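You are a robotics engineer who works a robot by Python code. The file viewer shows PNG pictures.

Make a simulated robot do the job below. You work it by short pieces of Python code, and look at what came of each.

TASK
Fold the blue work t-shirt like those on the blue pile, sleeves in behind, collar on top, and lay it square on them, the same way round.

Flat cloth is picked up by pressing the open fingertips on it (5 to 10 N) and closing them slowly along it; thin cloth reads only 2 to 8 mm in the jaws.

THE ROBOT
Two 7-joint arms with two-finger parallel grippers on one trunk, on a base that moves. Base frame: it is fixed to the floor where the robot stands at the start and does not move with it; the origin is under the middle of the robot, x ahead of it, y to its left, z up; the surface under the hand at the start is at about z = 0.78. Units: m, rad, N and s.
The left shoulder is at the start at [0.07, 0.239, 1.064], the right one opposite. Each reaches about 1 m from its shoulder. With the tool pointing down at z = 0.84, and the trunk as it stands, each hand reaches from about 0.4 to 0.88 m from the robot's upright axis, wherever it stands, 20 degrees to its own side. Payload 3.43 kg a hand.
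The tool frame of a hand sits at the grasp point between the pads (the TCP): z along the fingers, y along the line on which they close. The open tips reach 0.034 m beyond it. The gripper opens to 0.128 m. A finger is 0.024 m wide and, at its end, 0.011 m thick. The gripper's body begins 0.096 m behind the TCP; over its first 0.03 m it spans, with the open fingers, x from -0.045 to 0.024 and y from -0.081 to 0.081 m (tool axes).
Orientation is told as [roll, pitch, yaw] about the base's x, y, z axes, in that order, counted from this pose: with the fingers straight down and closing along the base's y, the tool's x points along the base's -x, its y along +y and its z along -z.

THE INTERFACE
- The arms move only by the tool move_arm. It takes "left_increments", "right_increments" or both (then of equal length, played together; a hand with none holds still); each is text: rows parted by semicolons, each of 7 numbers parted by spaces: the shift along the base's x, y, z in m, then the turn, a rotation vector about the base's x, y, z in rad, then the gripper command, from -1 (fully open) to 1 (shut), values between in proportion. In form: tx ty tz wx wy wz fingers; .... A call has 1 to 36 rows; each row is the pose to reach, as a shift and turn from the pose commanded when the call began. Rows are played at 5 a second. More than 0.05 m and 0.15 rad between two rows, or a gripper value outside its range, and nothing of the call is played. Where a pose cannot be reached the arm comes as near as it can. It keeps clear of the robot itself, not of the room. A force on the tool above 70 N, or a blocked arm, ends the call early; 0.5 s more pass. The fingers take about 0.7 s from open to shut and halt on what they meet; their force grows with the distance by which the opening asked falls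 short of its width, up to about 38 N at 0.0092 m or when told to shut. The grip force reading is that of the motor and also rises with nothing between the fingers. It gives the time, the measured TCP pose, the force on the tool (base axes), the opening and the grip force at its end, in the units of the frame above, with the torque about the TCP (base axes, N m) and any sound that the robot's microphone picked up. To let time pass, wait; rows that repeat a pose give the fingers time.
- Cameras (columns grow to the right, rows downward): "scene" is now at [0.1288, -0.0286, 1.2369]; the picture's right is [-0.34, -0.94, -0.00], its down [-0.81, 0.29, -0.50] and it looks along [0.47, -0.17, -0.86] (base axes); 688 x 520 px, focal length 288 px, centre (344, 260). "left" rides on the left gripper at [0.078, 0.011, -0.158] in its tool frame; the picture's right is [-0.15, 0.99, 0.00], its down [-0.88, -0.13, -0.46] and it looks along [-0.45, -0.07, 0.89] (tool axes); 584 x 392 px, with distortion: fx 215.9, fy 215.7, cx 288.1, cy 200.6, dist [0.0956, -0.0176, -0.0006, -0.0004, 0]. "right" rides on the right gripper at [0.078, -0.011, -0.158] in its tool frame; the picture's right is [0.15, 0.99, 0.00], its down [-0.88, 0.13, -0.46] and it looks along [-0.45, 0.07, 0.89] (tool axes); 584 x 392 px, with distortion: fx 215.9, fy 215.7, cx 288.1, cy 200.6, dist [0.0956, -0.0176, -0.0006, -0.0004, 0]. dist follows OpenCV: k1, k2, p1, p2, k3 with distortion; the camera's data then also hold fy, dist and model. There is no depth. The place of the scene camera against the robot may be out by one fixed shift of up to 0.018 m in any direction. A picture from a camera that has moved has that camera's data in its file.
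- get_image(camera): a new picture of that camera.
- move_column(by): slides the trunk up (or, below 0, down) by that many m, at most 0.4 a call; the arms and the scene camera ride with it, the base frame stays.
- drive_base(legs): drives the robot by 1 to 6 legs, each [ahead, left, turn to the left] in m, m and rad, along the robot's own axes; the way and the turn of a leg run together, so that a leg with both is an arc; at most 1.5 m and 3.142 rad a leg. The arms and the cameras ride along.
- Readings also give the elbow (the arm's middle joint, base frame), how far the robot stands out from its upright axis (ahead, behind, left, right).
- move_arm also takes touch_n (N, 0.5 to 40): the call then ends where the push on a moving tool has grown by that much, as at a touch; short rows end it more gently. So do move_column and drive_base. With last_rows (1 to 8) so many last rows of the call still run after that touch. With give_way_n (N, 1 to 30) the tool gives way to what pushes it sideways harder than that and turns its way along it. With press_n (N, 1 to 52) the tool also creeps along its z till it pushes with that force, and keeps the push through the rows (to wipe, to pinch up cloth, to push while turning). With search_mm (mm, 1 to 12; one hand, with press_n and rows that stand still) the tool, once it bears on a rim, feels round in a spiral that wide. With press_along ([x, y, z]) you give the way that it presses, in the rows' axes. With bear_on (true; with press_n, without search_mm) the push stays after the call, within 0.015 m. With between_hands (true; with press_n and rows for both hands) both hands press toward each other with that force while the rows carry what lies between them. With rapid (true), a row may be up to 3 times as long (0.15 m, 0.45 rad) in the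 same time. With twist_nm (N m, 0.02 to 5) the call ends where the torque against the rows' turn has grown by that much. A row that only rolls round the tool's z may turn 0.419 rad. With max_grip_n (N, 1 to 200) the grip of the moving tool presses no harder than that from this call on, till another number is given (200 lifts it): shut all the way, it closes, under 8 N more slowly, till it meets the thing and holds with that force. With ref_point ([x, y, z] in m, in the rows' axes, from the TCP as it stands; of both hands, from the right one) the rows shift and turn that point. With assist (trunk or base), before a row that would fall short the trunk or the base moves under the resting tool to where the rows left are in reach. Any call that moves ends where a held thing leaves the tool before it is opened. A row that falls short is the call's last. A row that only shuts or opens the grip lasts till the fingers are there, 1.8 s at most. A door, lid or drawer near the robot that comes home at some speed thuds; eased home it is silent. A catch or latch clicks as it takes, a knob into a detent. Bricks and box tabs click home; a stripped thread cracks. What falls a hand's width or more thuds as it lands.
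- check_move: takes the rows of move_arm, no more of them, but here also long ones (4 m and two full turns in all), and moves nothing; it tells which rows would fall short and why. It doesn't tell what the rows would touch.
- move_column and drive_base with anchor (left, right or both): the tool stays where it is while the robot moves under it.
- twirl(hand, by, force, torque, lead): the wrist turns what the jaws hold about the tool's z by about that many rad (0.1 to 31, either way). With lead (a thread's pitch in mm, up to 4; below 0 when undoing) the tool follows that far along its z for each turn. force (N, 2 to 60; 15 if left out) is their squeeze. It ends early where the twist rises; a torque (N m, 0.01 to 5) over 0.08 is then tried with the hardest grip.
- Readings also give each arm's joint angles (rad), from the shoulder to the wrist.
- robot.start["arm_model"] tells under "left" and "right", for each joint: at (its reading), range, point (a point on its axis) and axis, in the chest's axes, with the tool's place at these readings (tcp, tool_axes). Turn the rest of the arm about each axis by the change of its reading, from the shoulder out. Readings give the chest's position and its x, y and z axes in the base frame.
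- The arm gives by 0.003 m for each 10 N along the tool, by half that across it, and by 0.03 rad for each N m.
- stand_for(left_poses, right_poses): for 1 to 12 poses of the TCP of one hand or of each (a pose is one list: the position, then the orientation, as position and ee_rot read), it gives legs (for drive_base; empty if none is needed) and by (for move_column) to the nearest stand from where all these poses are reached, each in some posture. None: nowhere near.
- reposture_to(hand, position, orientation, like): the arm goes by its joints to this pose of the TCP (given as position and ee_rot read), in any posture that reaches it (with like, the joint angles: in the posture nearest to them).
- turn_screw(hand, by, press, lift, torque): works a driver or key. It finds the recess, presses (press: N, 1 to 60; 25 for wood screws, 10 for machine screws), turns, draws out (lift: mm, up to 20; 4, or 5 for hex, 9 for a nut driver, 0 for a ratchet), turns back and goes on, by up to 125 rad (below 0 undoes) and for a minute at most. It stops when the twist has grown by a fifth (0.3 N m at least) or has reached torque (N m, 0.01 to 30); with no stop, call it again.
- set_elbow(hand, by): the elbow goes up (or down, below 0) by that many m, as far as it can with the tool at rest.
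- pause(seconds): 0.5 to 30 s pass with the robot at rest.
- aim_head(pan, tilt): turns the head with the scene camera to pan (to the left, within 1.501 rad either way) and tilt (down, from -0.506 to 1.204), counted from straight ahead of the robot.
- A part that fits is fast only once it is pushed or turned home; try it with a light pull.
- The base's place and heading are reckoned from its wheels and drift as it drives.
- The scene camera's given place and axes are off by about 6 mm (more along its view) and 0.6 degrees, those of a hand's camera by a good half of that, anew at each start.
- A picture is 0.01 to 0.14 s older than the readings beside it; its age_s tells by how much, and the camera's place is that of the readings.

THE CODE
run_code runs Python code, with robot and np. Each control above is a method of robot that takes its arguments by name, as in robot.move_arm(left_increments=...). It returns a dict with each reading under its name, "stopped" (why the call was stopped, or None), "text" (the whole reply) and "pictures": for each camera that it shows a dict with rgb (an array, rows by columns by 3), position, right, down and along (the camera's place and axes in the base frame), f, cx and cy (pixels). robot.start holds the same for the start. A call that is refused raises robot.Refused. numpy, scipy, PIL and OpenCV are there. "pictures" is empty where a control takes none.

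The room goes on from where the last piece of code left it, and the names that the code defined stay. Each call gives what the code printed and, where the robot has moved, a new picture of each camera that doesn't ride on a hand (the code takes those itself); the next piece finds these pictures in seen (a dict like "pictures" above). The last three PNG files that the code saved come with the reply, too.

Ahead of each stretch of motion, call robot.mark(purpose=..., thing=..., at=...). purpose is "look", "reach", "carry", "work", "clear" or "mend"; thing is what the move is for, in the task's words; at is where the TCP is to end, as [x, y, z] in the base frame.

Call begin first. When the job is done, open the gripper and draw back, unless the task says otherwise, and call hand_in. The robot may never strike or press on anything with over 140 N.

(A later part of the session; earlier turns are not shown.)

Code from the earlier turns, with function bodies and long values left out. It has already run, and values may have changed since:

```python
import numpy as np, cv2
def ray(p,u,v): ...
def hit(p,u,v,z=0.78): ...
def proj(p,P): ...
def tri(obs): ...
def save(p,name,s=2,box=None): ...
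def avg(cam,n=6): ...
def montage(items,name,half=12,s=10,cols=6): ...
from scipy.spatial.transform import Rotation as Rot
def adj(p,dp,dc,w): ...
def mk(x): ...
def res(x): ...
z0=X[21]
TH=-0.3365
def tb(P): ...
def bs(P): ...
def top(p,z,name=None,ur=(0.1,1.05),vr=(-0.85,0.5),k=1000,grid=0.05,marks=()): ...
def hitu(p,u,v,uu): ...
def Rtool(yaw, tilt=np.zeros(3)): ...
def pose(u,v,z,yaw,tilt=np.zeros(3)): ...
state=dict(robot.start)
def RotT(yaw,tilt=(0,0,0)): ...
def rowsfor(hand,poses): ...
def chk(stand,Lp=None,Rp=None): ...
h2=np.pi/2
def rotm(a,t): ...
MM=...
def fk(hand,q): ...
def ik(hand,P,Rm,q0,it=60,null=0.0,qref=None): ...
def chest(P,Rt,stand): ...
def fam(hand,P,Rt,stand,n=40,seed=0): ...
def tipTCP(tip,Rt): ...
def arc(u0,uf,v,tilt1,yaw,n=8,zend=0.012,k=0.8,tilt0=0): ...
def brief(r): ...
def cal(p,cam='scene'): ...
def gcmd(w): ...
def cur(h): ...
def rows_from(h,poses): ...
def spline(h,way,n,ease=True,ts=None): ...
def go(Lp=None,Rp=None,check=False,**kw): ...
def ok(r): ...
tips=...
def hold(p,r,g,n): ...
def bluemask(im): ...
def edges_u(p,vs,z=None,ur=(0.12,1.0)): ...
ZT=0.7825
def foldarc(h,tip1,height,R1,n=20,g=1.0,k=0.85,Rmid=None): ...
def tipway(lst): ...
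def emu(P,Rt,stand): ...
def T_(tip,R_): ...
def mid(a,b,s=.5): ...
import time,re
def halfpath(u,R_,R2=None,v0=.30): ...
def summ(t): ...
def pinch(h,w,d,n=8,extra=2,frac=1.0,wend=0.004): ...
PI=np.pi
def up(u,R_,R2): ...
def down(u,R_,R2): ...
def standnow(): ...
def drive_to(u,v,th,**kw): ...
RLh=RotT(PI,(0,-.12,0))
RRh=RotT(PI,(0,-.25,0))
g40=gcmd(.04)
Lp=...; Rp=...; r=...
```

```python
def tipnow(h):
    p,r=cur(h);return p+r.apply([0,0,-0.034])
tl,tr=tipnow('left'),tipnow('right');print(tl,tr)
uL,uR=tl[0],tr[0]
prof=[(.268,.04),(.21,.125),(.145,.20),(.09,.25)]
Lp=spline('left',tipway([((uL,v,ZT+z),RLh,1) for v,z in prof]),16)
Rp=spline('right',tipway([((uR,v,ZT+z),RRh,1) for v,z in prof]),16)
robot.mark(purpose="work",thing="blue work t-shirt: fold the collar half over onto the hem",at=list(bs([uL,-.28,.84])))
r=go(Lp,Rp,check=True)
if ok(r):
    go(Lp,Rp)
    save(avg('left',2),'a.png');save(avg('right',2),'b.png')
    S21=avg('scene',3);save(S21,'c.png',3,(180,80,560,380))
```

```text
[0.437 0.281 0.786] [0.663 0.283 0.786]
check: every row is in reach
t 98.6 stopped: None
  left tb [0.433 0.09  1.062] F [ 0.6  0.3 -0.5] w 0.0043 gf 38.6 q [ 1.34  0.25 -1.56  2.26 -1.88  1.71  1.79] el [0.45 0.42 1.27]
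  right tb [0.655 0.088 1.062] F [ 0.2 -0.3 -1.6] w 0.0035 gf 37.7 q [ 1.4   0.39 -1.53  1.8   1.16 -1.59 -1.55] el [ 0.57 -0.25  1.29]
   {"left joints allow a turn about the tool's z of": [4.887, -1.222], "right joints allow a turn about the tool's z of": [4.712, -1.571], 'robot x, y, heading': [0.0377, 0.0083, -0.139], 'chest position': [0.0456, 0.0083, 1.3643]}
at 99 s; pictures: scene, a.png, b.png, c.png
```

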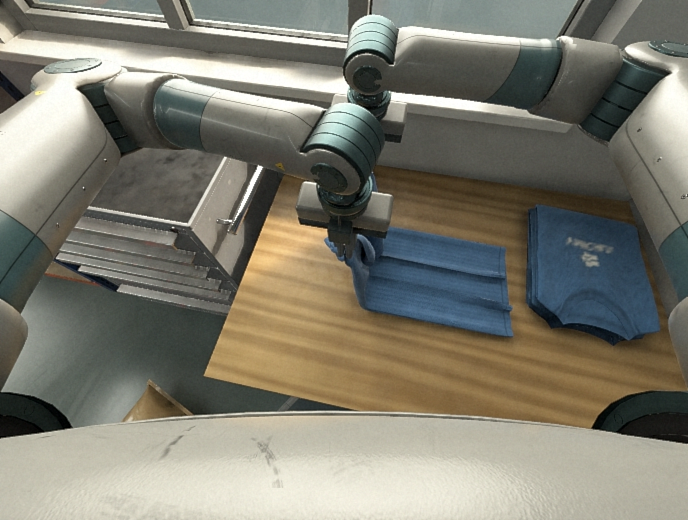

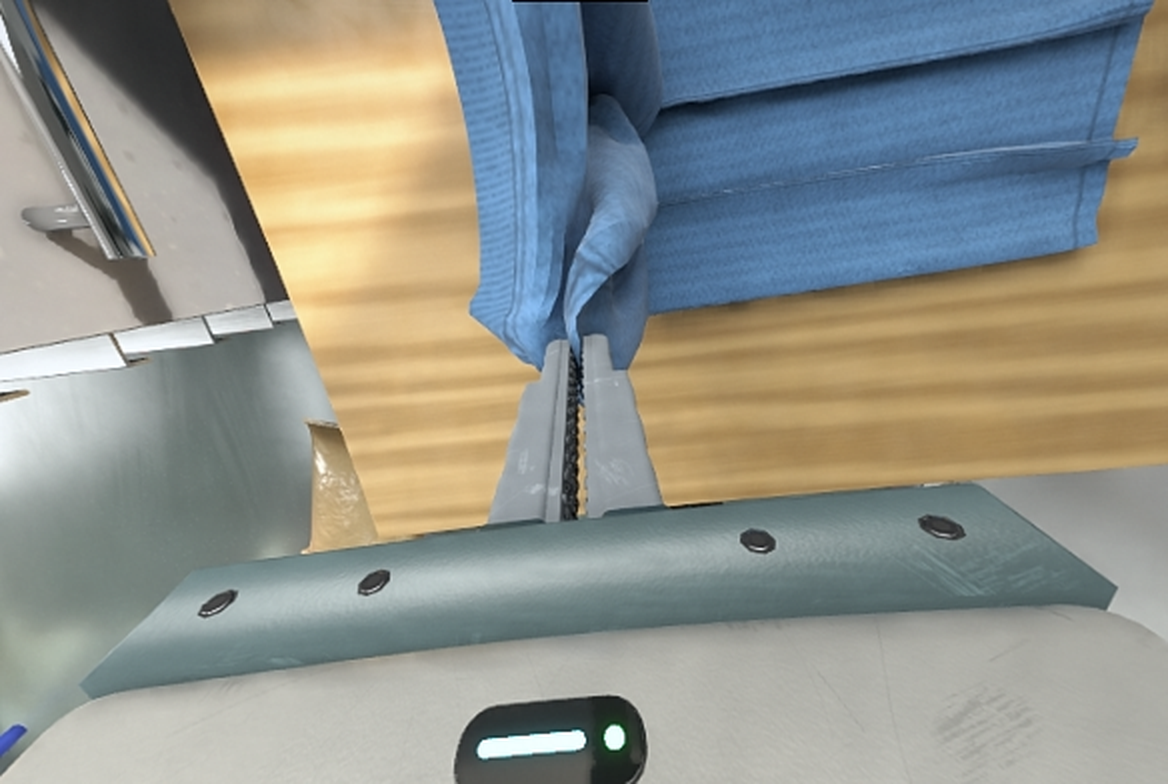

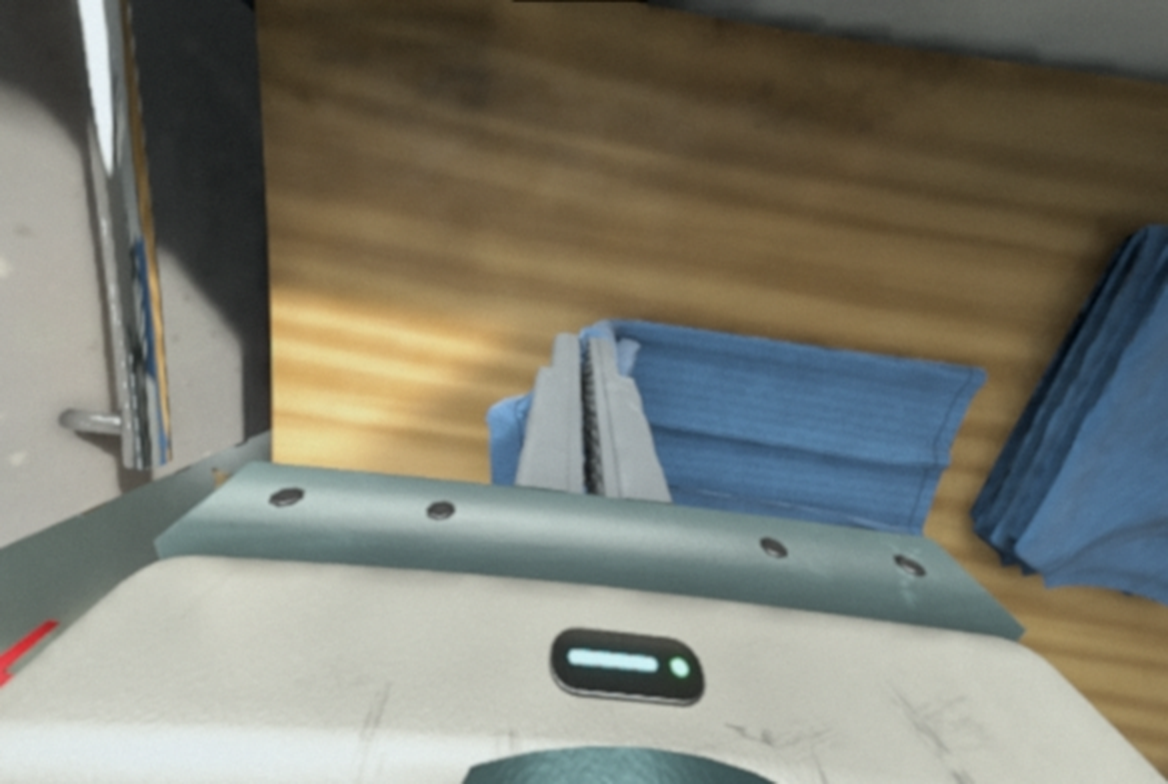

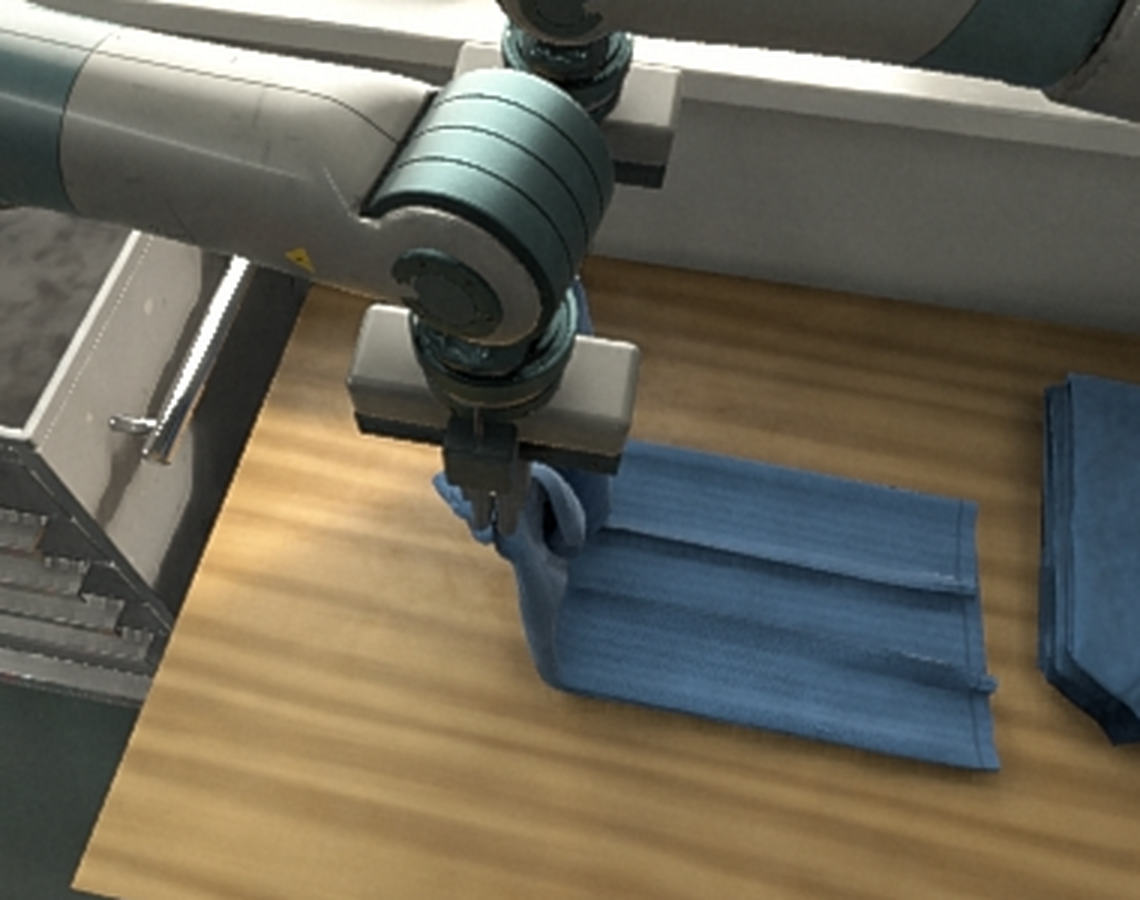

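```python
u0,v0,t0=standnow()
drive_to(u0,v0-0.17,t0)
S22=avg('scene',3);L22=avg('left',3);R22=avg('right',3)
top(cal(S22),z0,'a.png',ur=(0.3,1.0),vr=(-0.8,0.45),k=1100)
top(cal(L22,'left'),0.786,'b.png',ur=(0.35,0.75),vr=(-0.45,0.1),k=2000)
top(cal(R22,'right'),0.786,'c.png',ur=(0.35,0.95),vr=(-0.55,0.1),k=1600)
def elbow_pred(h,poses):
    q=np.array(state[h+'_joint angles']);m=MM[h];out=[]
    st=(*standnow(),state['chest position'][2]-1.0635)
    for P,Rt,*_ in poses:
        p,Rm=chest(P,Rt,st)
        for k in range(40):
            pc,Rc,pts,axs=fk(h,q);e=np.r_[p-pc,0.3*Rot.from_matrix(Rm@Rc.T).as_rotvec()]
            J=np.r_[np.cross(axs,pc-pts).T,0.3*axs.T];J[:,2]=0
            dq=J.T@np.linalg.solve(J@J.T+1e-4*np.eye(6),e);q=q+dq*min(1,.3/max(1e-9,abs(dq).max()))
            if np.linalg.norm(e)<3e-4:break
        out.append(Rot.from_euler('z',st[2]).apply(fk(h,q)[2][3])+[st[0],st[1],1.0635+st[3]])
    return np.array(out),q
for ll in (0,.2,.35,.5):
    RLe=Rot.from_rotvec([ll,0,0])*RLh;RRe=Rot.from_rotvec([ll,0,0])*RRh
    prof=[(-.13,.18,.4),(-.2,.10,.8),(-.275,.03,1)]
    Lp=spline('left',tipway([((uL,v,ZT+z),mid(RLh,RLe,s),1) for v,z,s in prof]+[((uL,-.34,ZT+.03),RLh,1)]),16)
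    Rp=spline('right',tipway([((uR,v,ZT+z),mid(RRh,RRe,s),1) for v,z,s in prof]+[((uR,-.34,ZT+.03),RRh,1)]),16)
    print(ll);go(Lp,Rp,check=True);print(elbow_pred('right',Rp)[0][:,1].min())
```

```text
t 101.1 stopped: None
  left tb [ 0.433 -0.08   1.062] F [ 0.5  0.8 -0.4] w 0.0043 gf 38.0 q [ 1.34  0.25 -1.56  2.26 -1.88  1.71  1.79] el [0.45 0.25 1.27]
  right tb [ 0.655 -0.083  1.061] F [-0.3  0.3 -1.3] w 0.0035 gf 37.8 q [ 1.4   0.39 -1.53  1.8   1.16 -1.59 -1.55] el [ 0.57 -0.42  1.29]
   {'robot x, y, heading': [-0.0163, -0.1541, -0.14], 'chest position': [-0.0107, -0.1532, 1.3643]}
stand [ 0.035 -0.151  0.196]
0
check: every row is in reach
-0.6210369317670487
0.2
check: every row is in reach
-0.6210368231336747
0.35
check: left hand would fall short: row 10, 11, 12, 13, 14 (row 10: the arm would meet the robot's body; short by 0.007 m and 0.0 rad; another posture of the arm reaches the last pose; with assist the robot looks for a place from which the rows are in reach)
-0.633067572708678
0.5
check: left hand would fall short: row 9, 10, 11, 12, 13, 14, 15 (row 9: the arm would meet the robot's body; short by 0.043 m and 0.035 rad; another posture of the arm reaches the last pose; with assist the robot looks for a place from which the rows are in reach)
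-0.6495777639528044
at 103 s; pictures: scene, a.png, b.png, c.png
```

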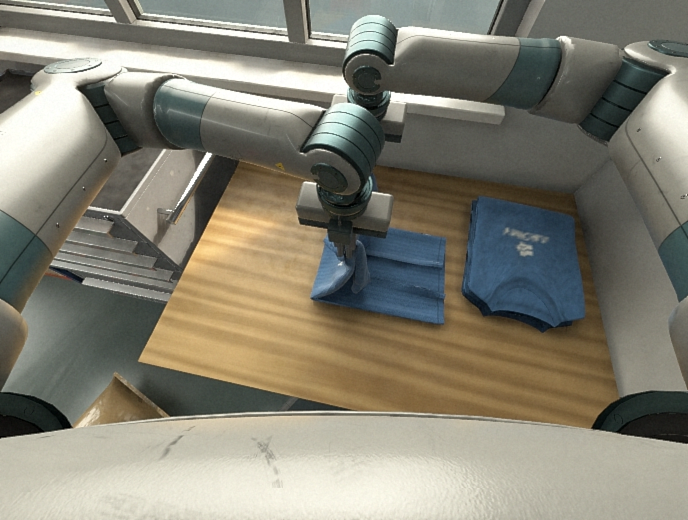

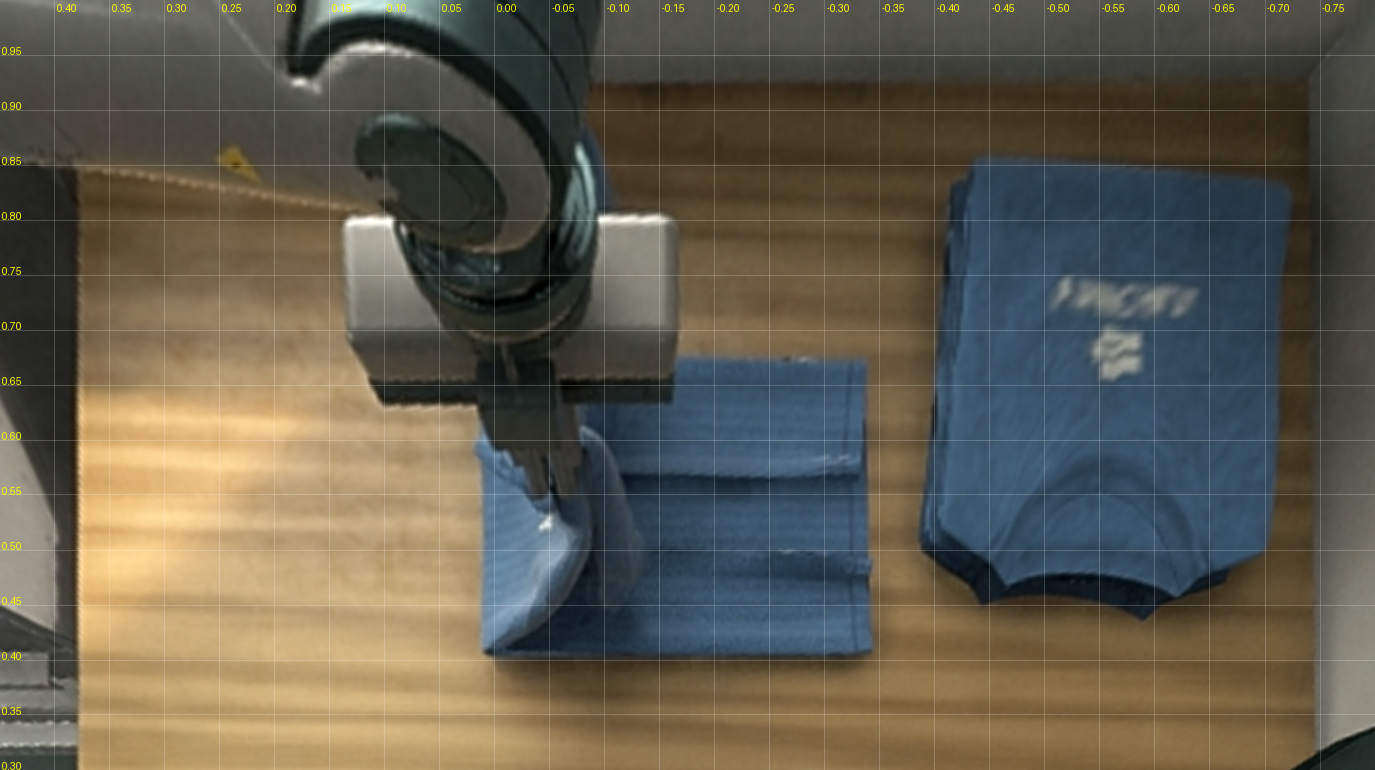

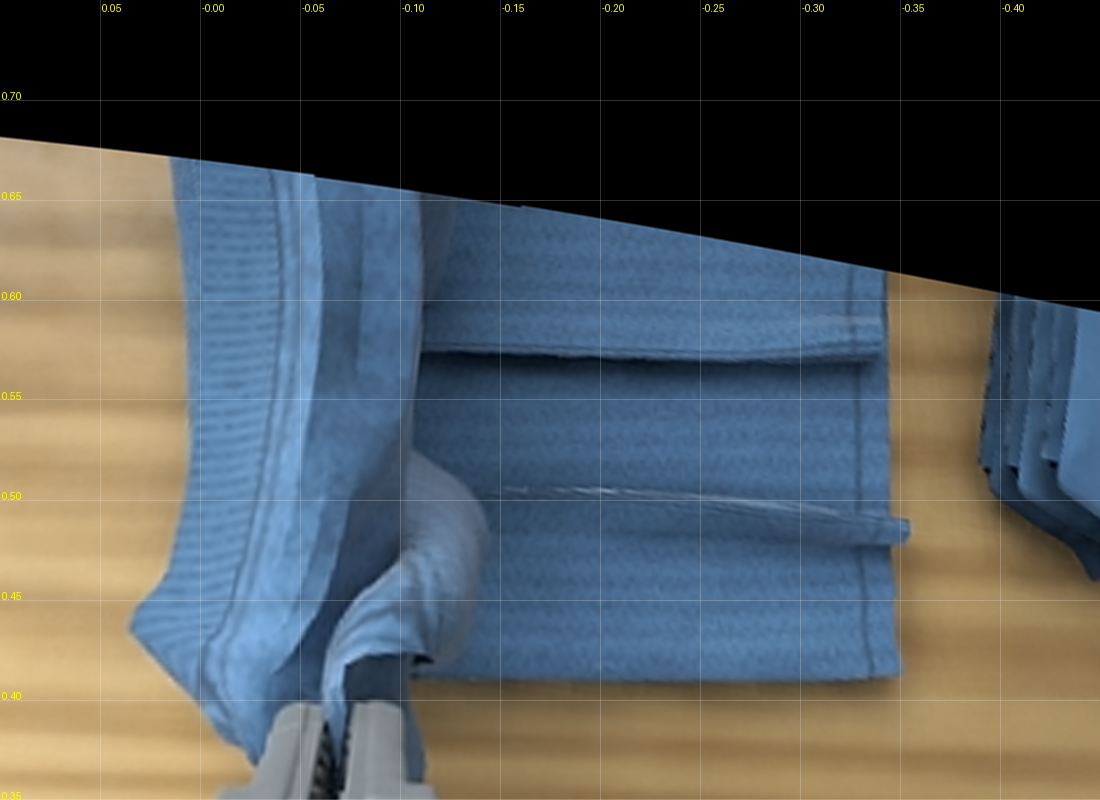

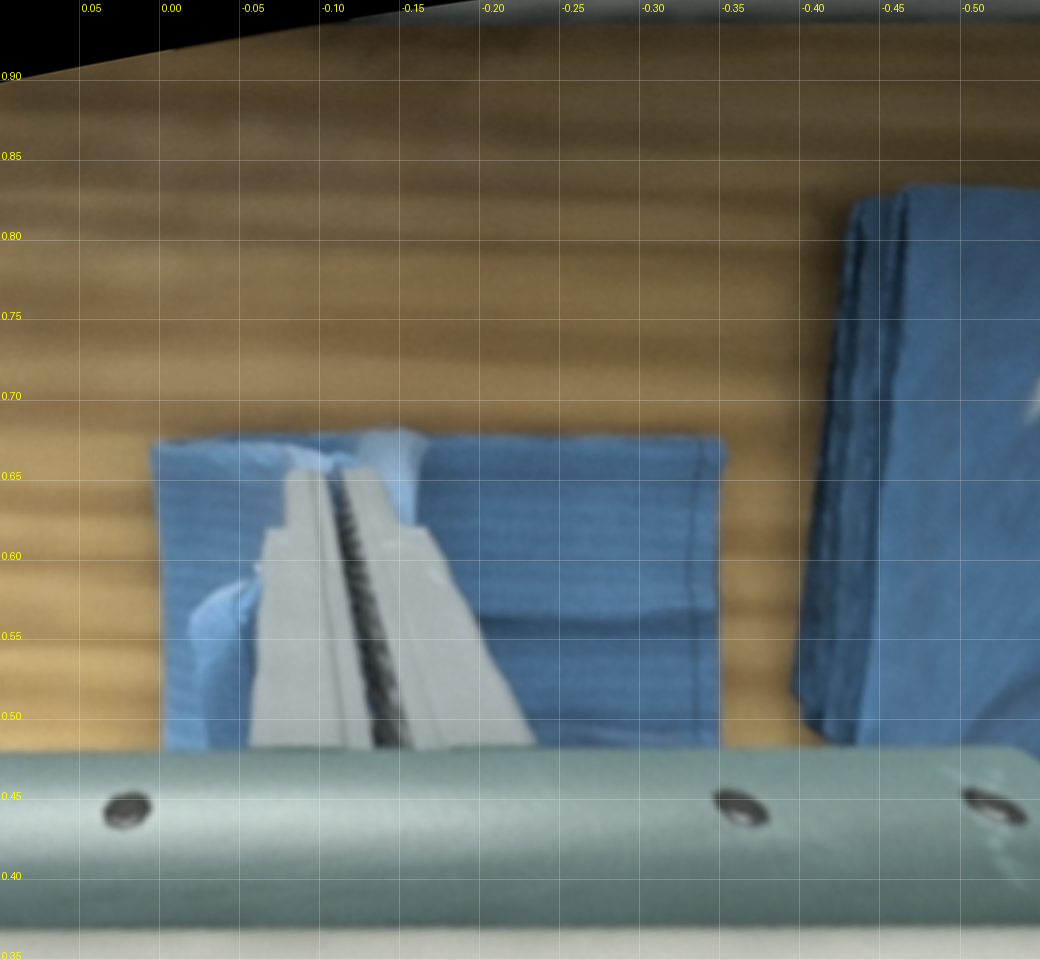

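```python
ll=0.27
RLe=Rot.from_rotvec([ll,0,0])*RLh;RRe=Rot.from_rotvec([ll,0,0])*RRh
prof=[(-.135,.185,.4),(-.21,.10,.8),(-.272,.028,1)]
Lp=spline('left',tipway([((uL-.002,v,ZT+z),mid(RLh,RLe,s),1) for v,z,s in prof]),16)
Rp=spline('right',tipway([((uR+.001,v,ZT+z),mid(RRh,RRe,s),1) for v,z,s in prof]),16)
r=go(Lp,Rp,check=True)
if ok(r):
    go(Lp,Rp)
    S23=avg('scene',3);L23=avg('left',3);R23=avg('right',3)
    top(cal(S23),0.79,'a.png',ur=(0.33,0.78),vr=(-0.48,0.1),k=2000)
    save(L23,'b.png');save(R23,'c.png')
```

```text
check: every row is in reach
t 107.7 stopped: None
  left tb [ 0.431 -0.282  0.843] F [1.3 1.  0.7] w 0.0043 gf 38.7 q [ 0.99 -0.35 -1.88  1.4  -2.19  1.69  1.66] el [ 0.41 -0.01  1.14]
  right tb [ 0.656 -0.282  0.842] F [-0.3 -0.2  0.2] w 0.0035 gf 37.8 q [ 0.98  0.87 -1.58  1.79  0.89 -0.89 -1.81] el [ 0.46 -0.62  1.2 ]
   {"left joints allow a turn about the tool's z of": [0.349, -0.524], "right joints allow a turn about the tool's z of": [5.061, -1.92], 'robot x, y, heading': [-0.0163, -0.154, -0.14], 'chest position': [-0.0125, -0.1561, 1.3638]}
at 109 s; pictures: scene, a.png, b.png, c.png
```

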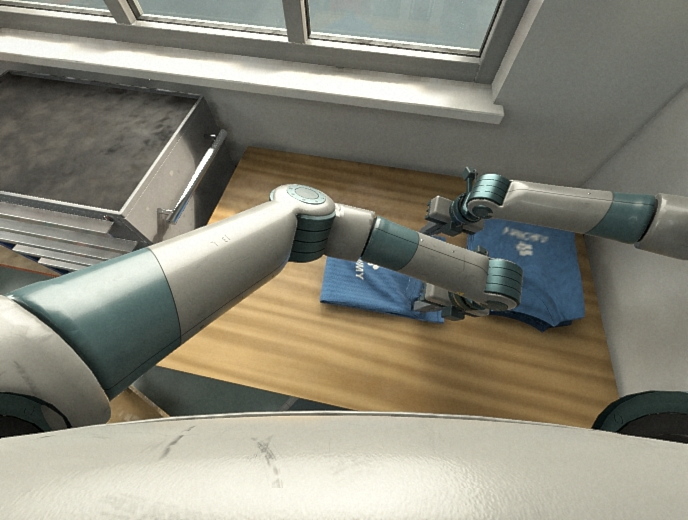

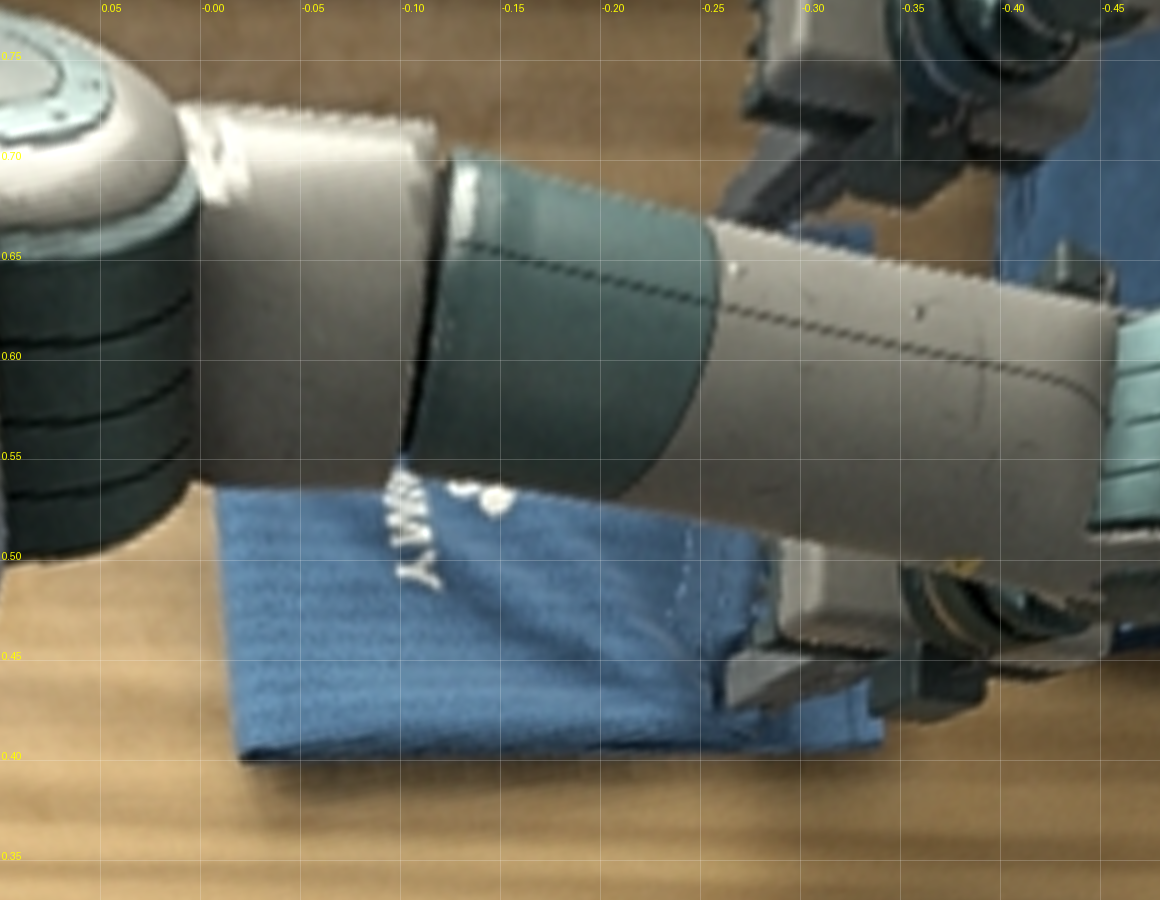

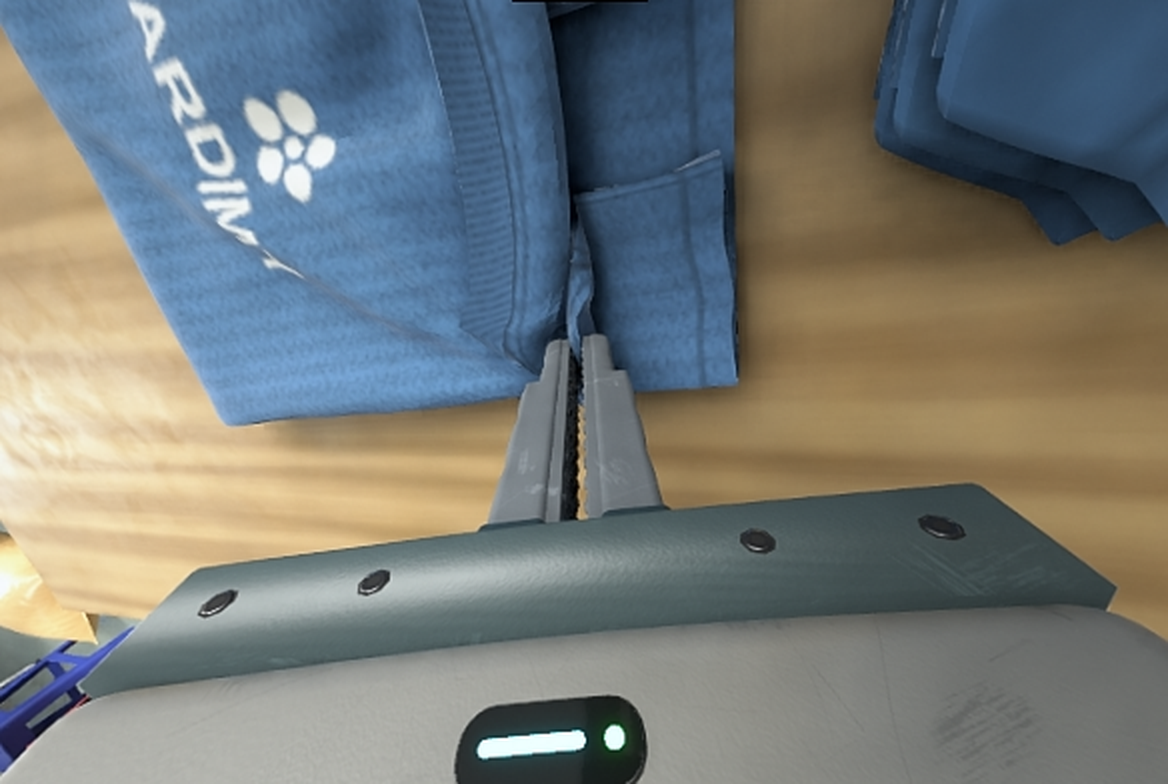

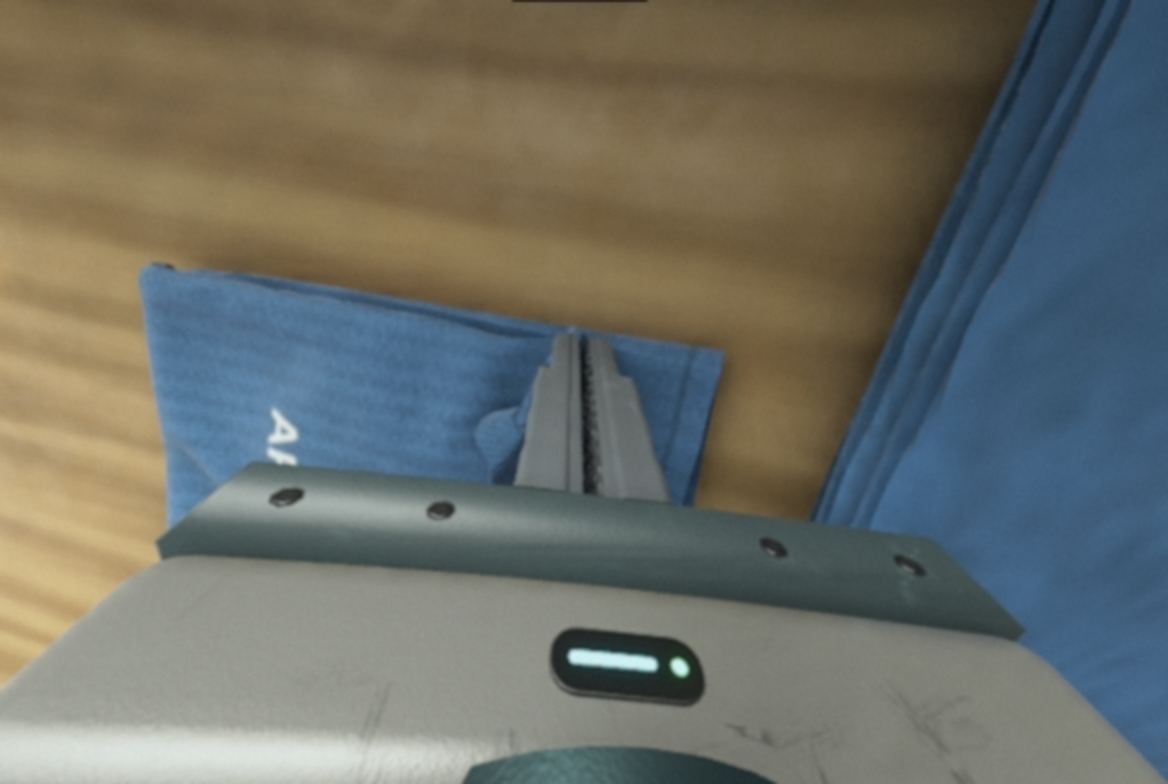

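```python
top(cal(L23,'left'),0.797,'a.png',ur=(0.35,0.72),vr=(-0.42,0.08),k=2000)
top(cal(R23,'right'),0.797,'b.png',ur=(0.5,0.75),vr=(-0.42,0.08),k=2000)
```

```text
at 109 s; pictures: a.png, b.png
```

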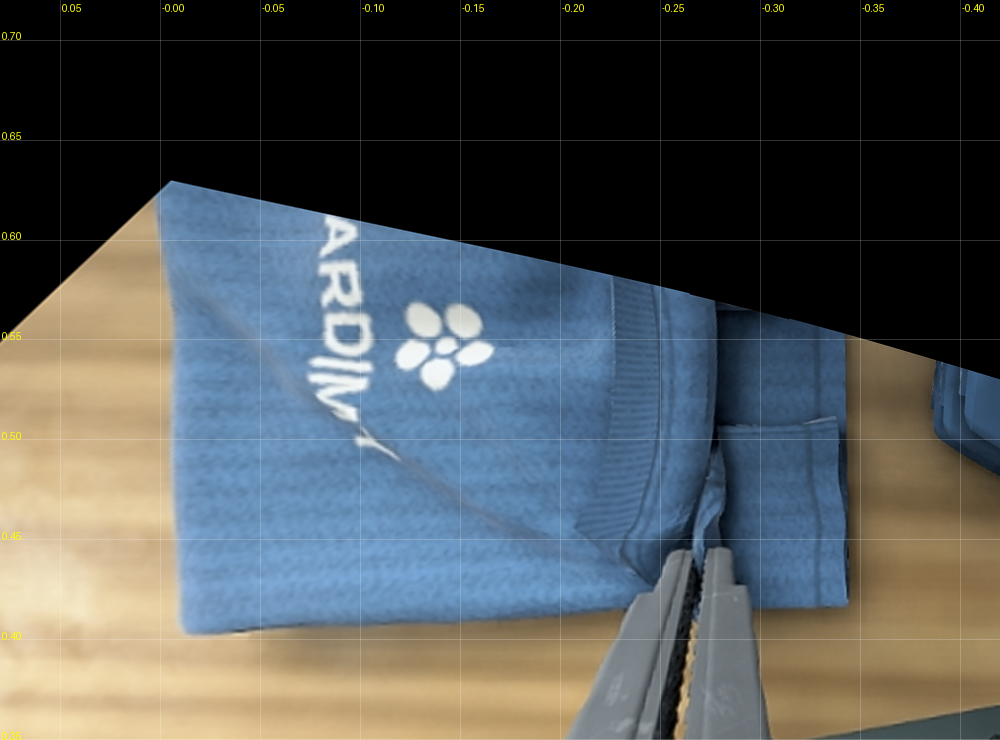

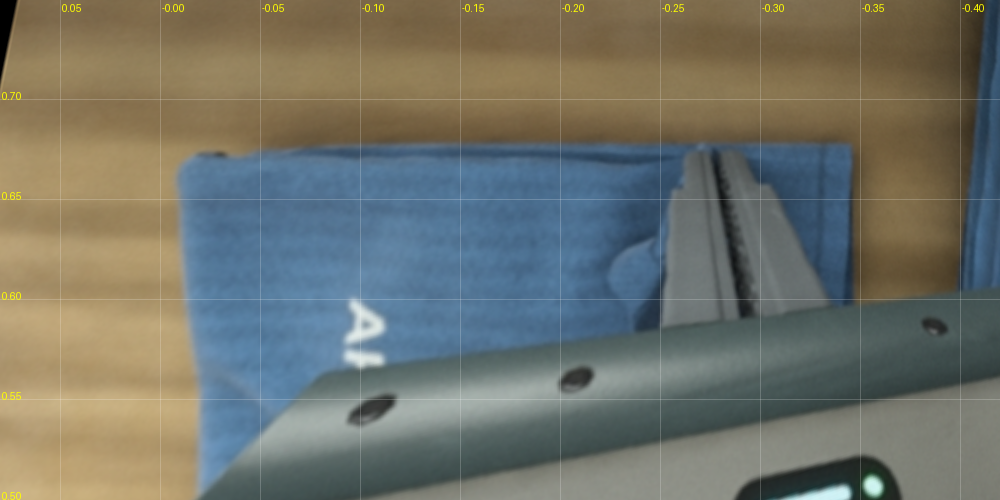

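```python
def rel(u,Re,Rh):
    return tipway([((u,-.270,ZT+.027),mid(Re,Rh,.2),gcmd(.034)),((u,-.305,ZT+.019),mid(Re,Rh,.6),gcmd(.034)),((u,-.345,ZT+.018),Rh,gcmd(.03)),((u,-.335,ZT+.085),Rh,gcmd(.04)),((u,-.22,ZT+.12),Rh,gcmd(.05))])
ts=[.17,.36,.56,.78,1]
Lp=spline('left',rel(uL-.002,RLe,RLh),19,ts=ts,ease=False);Rp=spline('right',rel(uR-.004,RRe,RRh),19,ts=ts,ease=False)
robot.mark(purpose="clear",thing="blue work t-shirt: shoulders",at=list(bs(Lp[-1][0])))
r=go(Lp,Rp,check=True);print(elbow_pred('right',Rp)[0][:,1].min())
if ok(r):
    go(Lp,Rp)
    S24=avg('scene',3);L24=avg('left',3);R24=avg('right',3)
    save(L24,'a.png');save(R24,'b.png');top(cal(L24,'left'),0.797,'c.png',ur=(0.35,0.72),vr=(-0.42,0.08),k=2000)
```

```text
check: left hand would fall short: row 10 (row 10: the arm would meet the robot's body; short by 0.009 m and 0.035 rad; another posture of the arm reaches the last pose; with assist the robot looks for a place from which the rows are in reach)
-0.6300977605115622
at 110 s; pictures: scene
```

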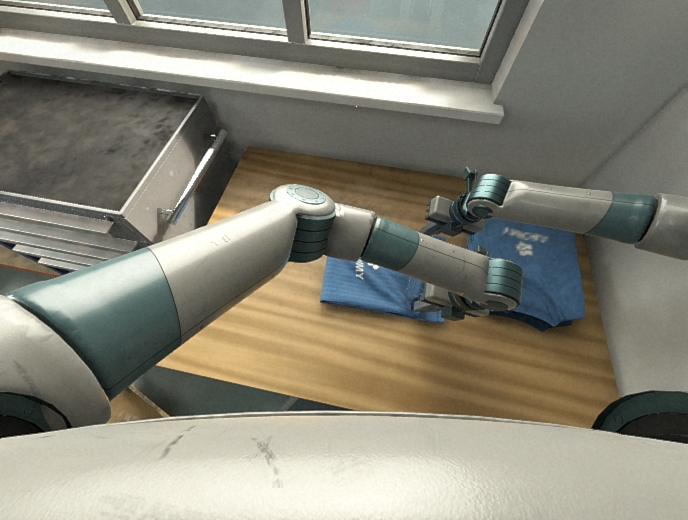

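```python
def rel(u,Re,Rh):
    Rb_=Rot.from_rotvec([-.1,0,0])*Rh
    return tipway([((u,-.270,ZT+.027),mid(Re,Rh,.4),gcmd(.034)),((u,-.305,ZT+.019),Rh,gcmd(.034)),((u,-.345,ZT+.018),Rb_,gcmd(.03)),((u,-.335,ZT+.085),Rb_,gcmd(.04)),((u,-.22,ZT+.12),Rh,gcmd(.05))])
Lp=spline('left',rel(uL-.002,RLe,RLh),19,ts=ts,ease=False);Rp=spline('right',rel(uR-.004,RRe,RRh),19,ts=ts,ease=False)
r=go(Lp,Rp,check=True);print(elbow_pred('right',Rp)[0][:,1].min())
if ok(r):
    go(Lp,Rp)
    S24=avg('scene',3);L24=avg('left',3);R24=avg('right',3)
    save(L24,'a.png');save(R24,'b.png');top(cal(L24,'left'),0.797,'c.png',ur=(0.35,0.72),vr=(-0.42,0.08),k=2000)
```

```text
check: every row is in reach
-0.612287306022915
t 118.6 stopped: None
  left tb [ 0.431 -0.221  0.936] F [ 1.1  0.3 -0.1] w 0.0503 gf 0.1 q [ 1.1  -0.06 -1.7   1.9  -2.17  1.66  1.77] el [0.44 0.12 1.17]
  right tb [ 0.651 -0.219  0.935] F [ 0.3  0.  -1. ] w 0.0507 gf 0.2 q [ 1.18  0.68 -1.59  1.9   0.94 -1.4  -1.65] el [ 0.52 -0.54  1.23]
   {"left joints allow a turn about the tool's z of": [5.061, -1.571], "right joints allow a turn about the tool's z of": [5.061, -1.745], 'robot x, y, heading': [-0.0163, -0.1541, -0.14], 'chest position': [-0.0118, -0.1553, 1.3637]}
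at 119 s; pictures: scene, a.png, b.png, c.png
```

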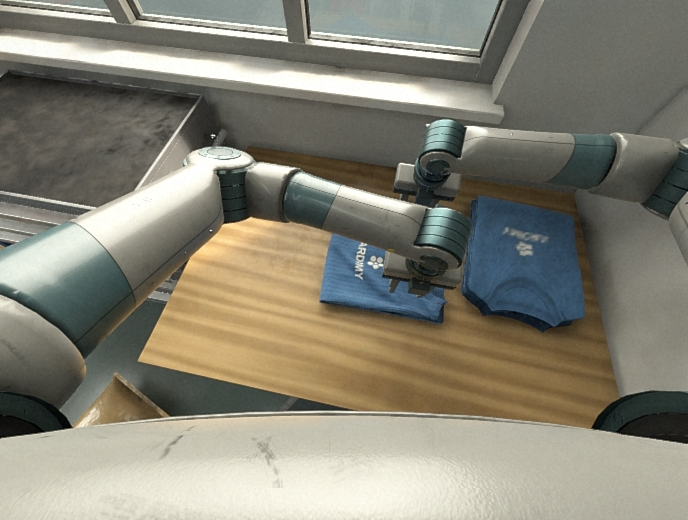

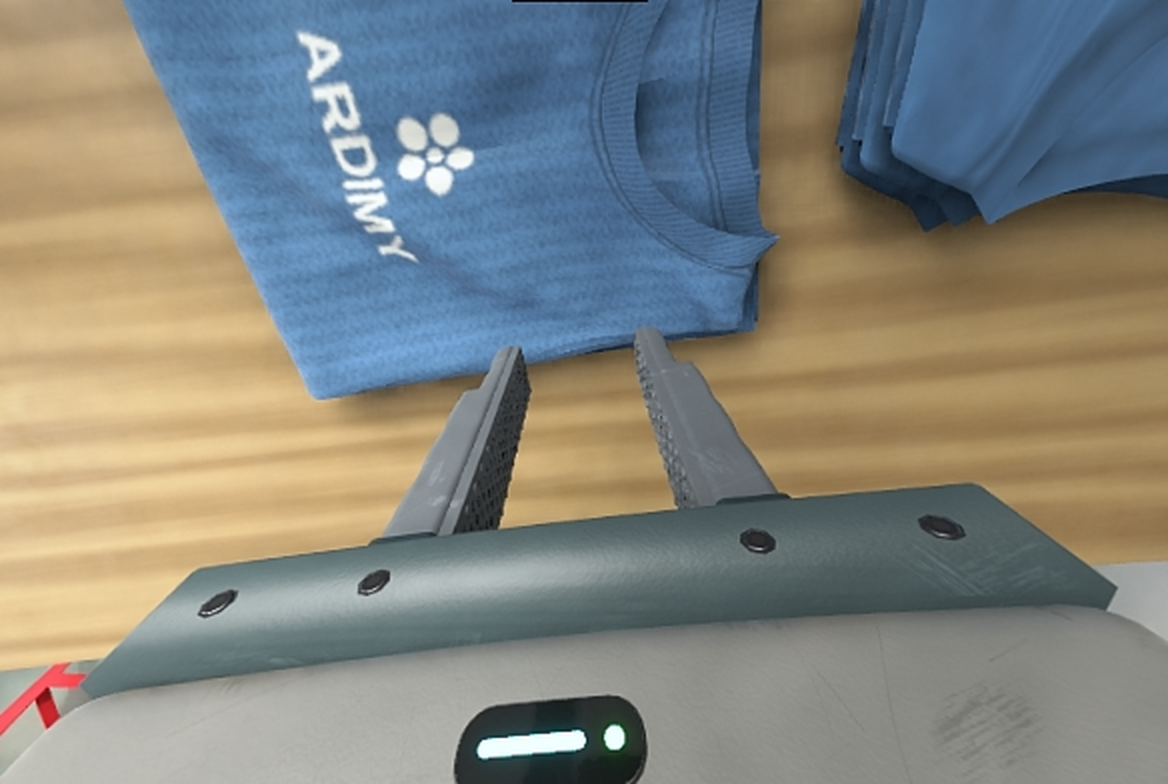

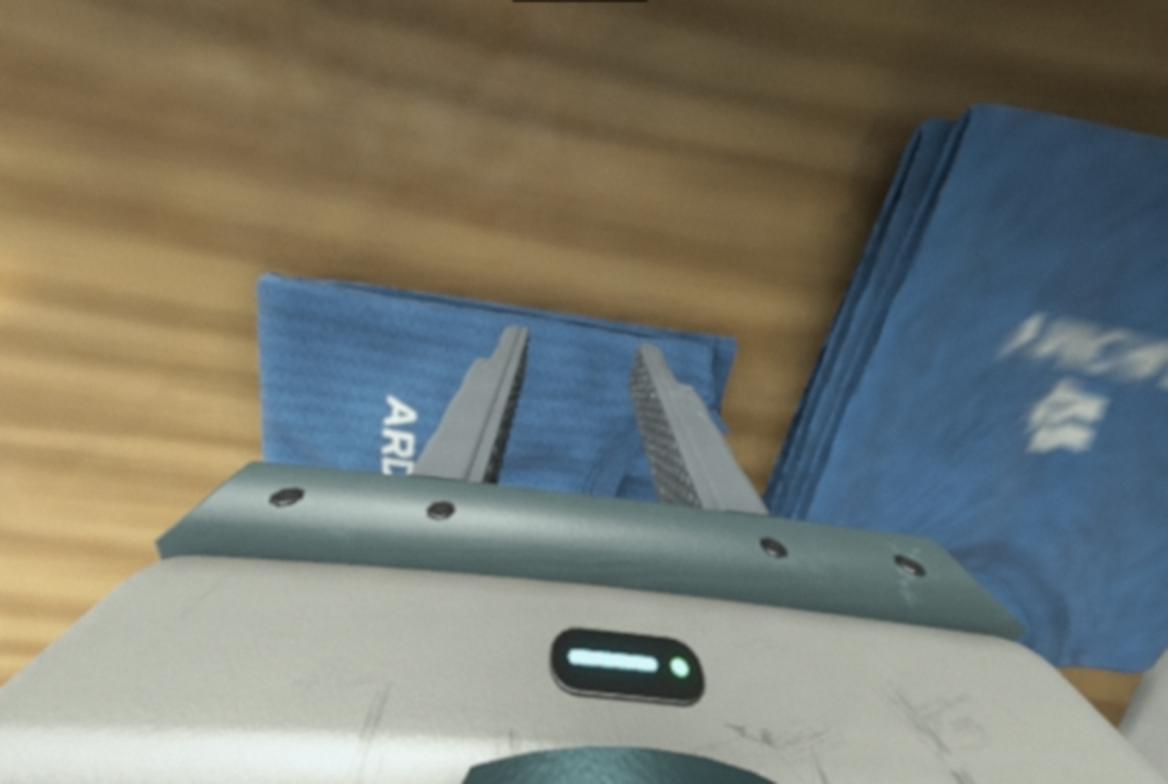

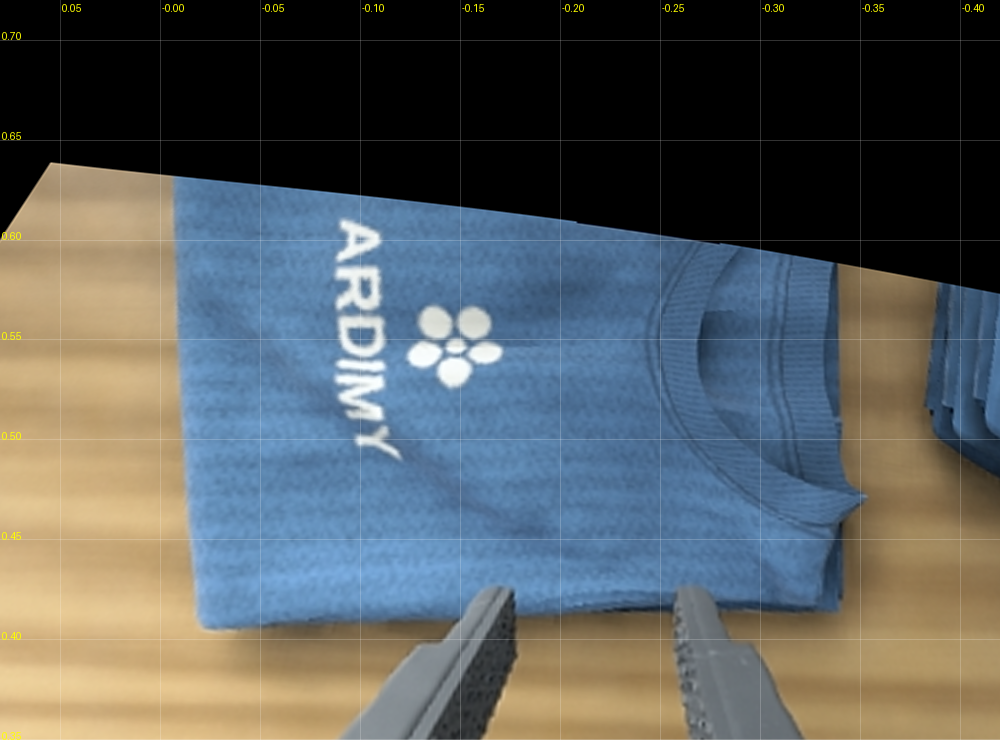

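```python
def track(h,poses,st,q,q3=None):
    q=np.array(q,float);lo,hi=MM[h]['rg'].T
    if q3 is not None:q[2]=q3
    E=[];Q=[];err=0
    for P,Rt,*_ in poses:
        p,Rm=chest(P,Rt,st)
        for k in range(40):
            pc,Rc,pts,axs=fk(h,q);e=np.r_[p-pc,0.3*Rot.from_matrix(Rm@Rc.T).as_rotvec()]
            if np.linalg.norm(e)<5e-4:break
            J=np.r_[np.cross(axs,pc-pts).T,0.3*axs.T];J[:,2]=0
            dq=J.T@np.linalg.solve(J@J.T+2e-4*np.eye(6),e);q=q+dq*min(1,.3/max(1e-9,abs(dq).max()))
        err=max(err,np.linalg.norm(e));Q.append(q.copy())
        E.append(Rot.from_euler('z',st[2]).apply(fk(h,q)[2][3])+[st[0],st[1],1.0635+st[3]])
    Q=np.array(Q);return np.array(E),Q,err,np.minimum(Q-lo,hi-Q).min(0)
PA=-0.087;eP=np.array([np.cos(PA),np.sin(PA),0]);nP=np.array([-np.sin(PA),np.cos(PA),0]);ZP=0.832
Cend=np.array([.745,-.546,ZP+.02])
def laypath(side,lean,back=0):
    out=[]
    for s,z in [(-.33,.28),(-.22,.21),(-.11,.11),(0,0),(.05,0)]:
        R_=Rot.from_rotvec(-eP*lean)*Rot.from_rotvec(-nP*back)*RotT(h2+PA)
        out.append(T_(Cend+eP*s+nP*side*.111+[0,0,z],R_))
    return out
qL=state['left_joint angles'];qR=state['right_joint angles'];res_=[]
t0=time.time()
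for ub in (0.06,0.12,0.17):
 for vb in (-.05,-.12,-.19):
  for th in (-.15,-.3,-.45):
   for lean in (.3,.5):
    st=(ub,vb,th,.3)
    EL,QL,eL,mL=track('left',laypath(1,lean),st,[1.2,.1,-1.7,1.7,-1.8,1.6,0])
    if eL>1e-3 or QL[:,3].min()<.55 or QL[:,1].min()<-.3: continue
    for q3 in(-1.6,-2.1):
        ER,QR,eR,mR=track('right',laypath(-1,lean),st,[1.4,.5,-1.6,1.9,1.2,-1.4,-.3],q3)
        if eR<1e-3 and QR[:,3].min()>.55: res_.append((st,lean,q3,round(ER[:,1].min(),3),mR.min().round(2),mR.argmin()+1,mL.min().round(2),mL.argmin()+1,QL[:,1].min().round(2)))
for x in sorted(res_,key=lambda a:-a[3])[:30]: print(*x)
print(time.time()-t0)
```

```text
(0.17, -0.05, -0.3, 0.3) 0.5 -2.1 -0.724 0.04 4 0.27 2 -0.13
(0.17, -0.05, -0.3, 0.3) 0.5 -1.6 -0.726 0.04 4 0.27 2 -0.13
(0.17, -0.12, -0.45, 0.3) 0.5 -2.1 -0.763 0.03 4 0.15 4 0.1
(0.17, -0.12, -0.45, 0.3) 0.3 -2.1 -0.776 0.1 4 0.3 4 0.02
(0.17, -0.12, -0.3, 0.3) 0.5 -2.1 -0.78 -0.07 4 0.25 4 -0.02
(0.17, -0.12, -0.45, 0.3) 0.5 -1.6 -0.78 -0.0 6 0.15 4 0.1
(0.17, -0.12, -0.3, 0.3) 0.5 -1.6 -0.789 -0.07 4 0.25 4 -0.02
(0.17, -0.12, -0.45, 0.3) 0.3 -1.6 -0.789 0.1 4 0.3 4 0.02
(0.17, -0.12, -0.15, 0.3) 0.5 -2.1 -0.79 -0.16 4 0.25 2 -0.15
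(0.17, -0.19, -0.45, 0.3) 0.5 -2.1 -0.79 -0.04 4 -0.05 4 0.2
(0.17, -0.12, -0.3, 0.3) 0.3 -2.1 -0.791 -0.0 4 0.3 2 -0.11
(0.17, -0.12, -0.15, 0.3) 0.5 -1.6 -0.792 -0.16 4 0.25 2 -0.15
(0.17, -0.12, -0.3, 0.3) 0.3 -1.6 -0.796 -0.0 4 0.3 2 -0.11
(0.12, -0.19, -0.3, 0.3) 0.5 -2.1 -0.797 0.0 4 0.12 4 0.21
(0.17, -0.19, -0.3, 0.3) 0.5 -2.1 -0.808 -0.14 4 0.05 4 0.1
(0.12, -0.19, -0.15, 0.3) 0.5 -2.1 -0.813 -0.11 4 0.22 4 -0.05
(0.12, -0.19, -0.3, 0.3) 0.5 -1.6 -0.819 -0.04 6 0.12 4 0.21
(0.17, -0.19, -0.45, 0.3) 0.5 -1.6 -0.82 -0.04 4 -0.05 4 0.2
(0.17, -0.19, -0.45, 0.3) 0.3 -2.1 -0.821 -0.0 4 0.09 4 0.12
(0.17, -0.19, -0.15, 0.3) 0.5 -2.1 -0.822 -0.25 4 0.14 4 -0.0
(0.12, -0.19, -0.15, 0.3) 0.5 -1.6 -0.825 -0.11 4 0.22 4 -0.05
(0.12, -0.19, -0.3, 0.3) 0.3 -2.1 -0.828 0.03 4 0.25 4 0.1
(0.17, -0.19, -0.3, 0.3) 0.5 -1.6 -0.828 -0.14 4 0.05 4 0.1
(0.17, -0.19, -0.15, 0.3) 0.5 -1.6 -0.833 -0.25 4 0.14 4 -0.0
(0.17, -0.19, -0.3, 0.3) 0.3 -2.1 -0.84 -0.11 4 0.18 4 0.01
(0.12, -0.19, -0.3, 0.3) 0.3 -1.6 -0.844 0.03 4 0.25 4 0.1
(0.17, -0.19, -0.45, 0.3) 0.3 -1.6 -0.844 -0.0 4 0.09 4 0.12
(0.17, -0.19, -0.15, 0.3) 0.3 -2.1 -0.853 -0.2 4 0.27 4 -0.1
(0.17, -0.19, -0.3, 0.3) 0.3 -1.6 -0.853 -0.11 4 0.18 4 0.01
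(0.17, -0.19, -0.15, 0.3) 0.3 -1.6 -0.857 -0.2 4 0.27 4 -0.1
0.9263014793395996
at 119 s; pictures: none, as the robot has not moved
```

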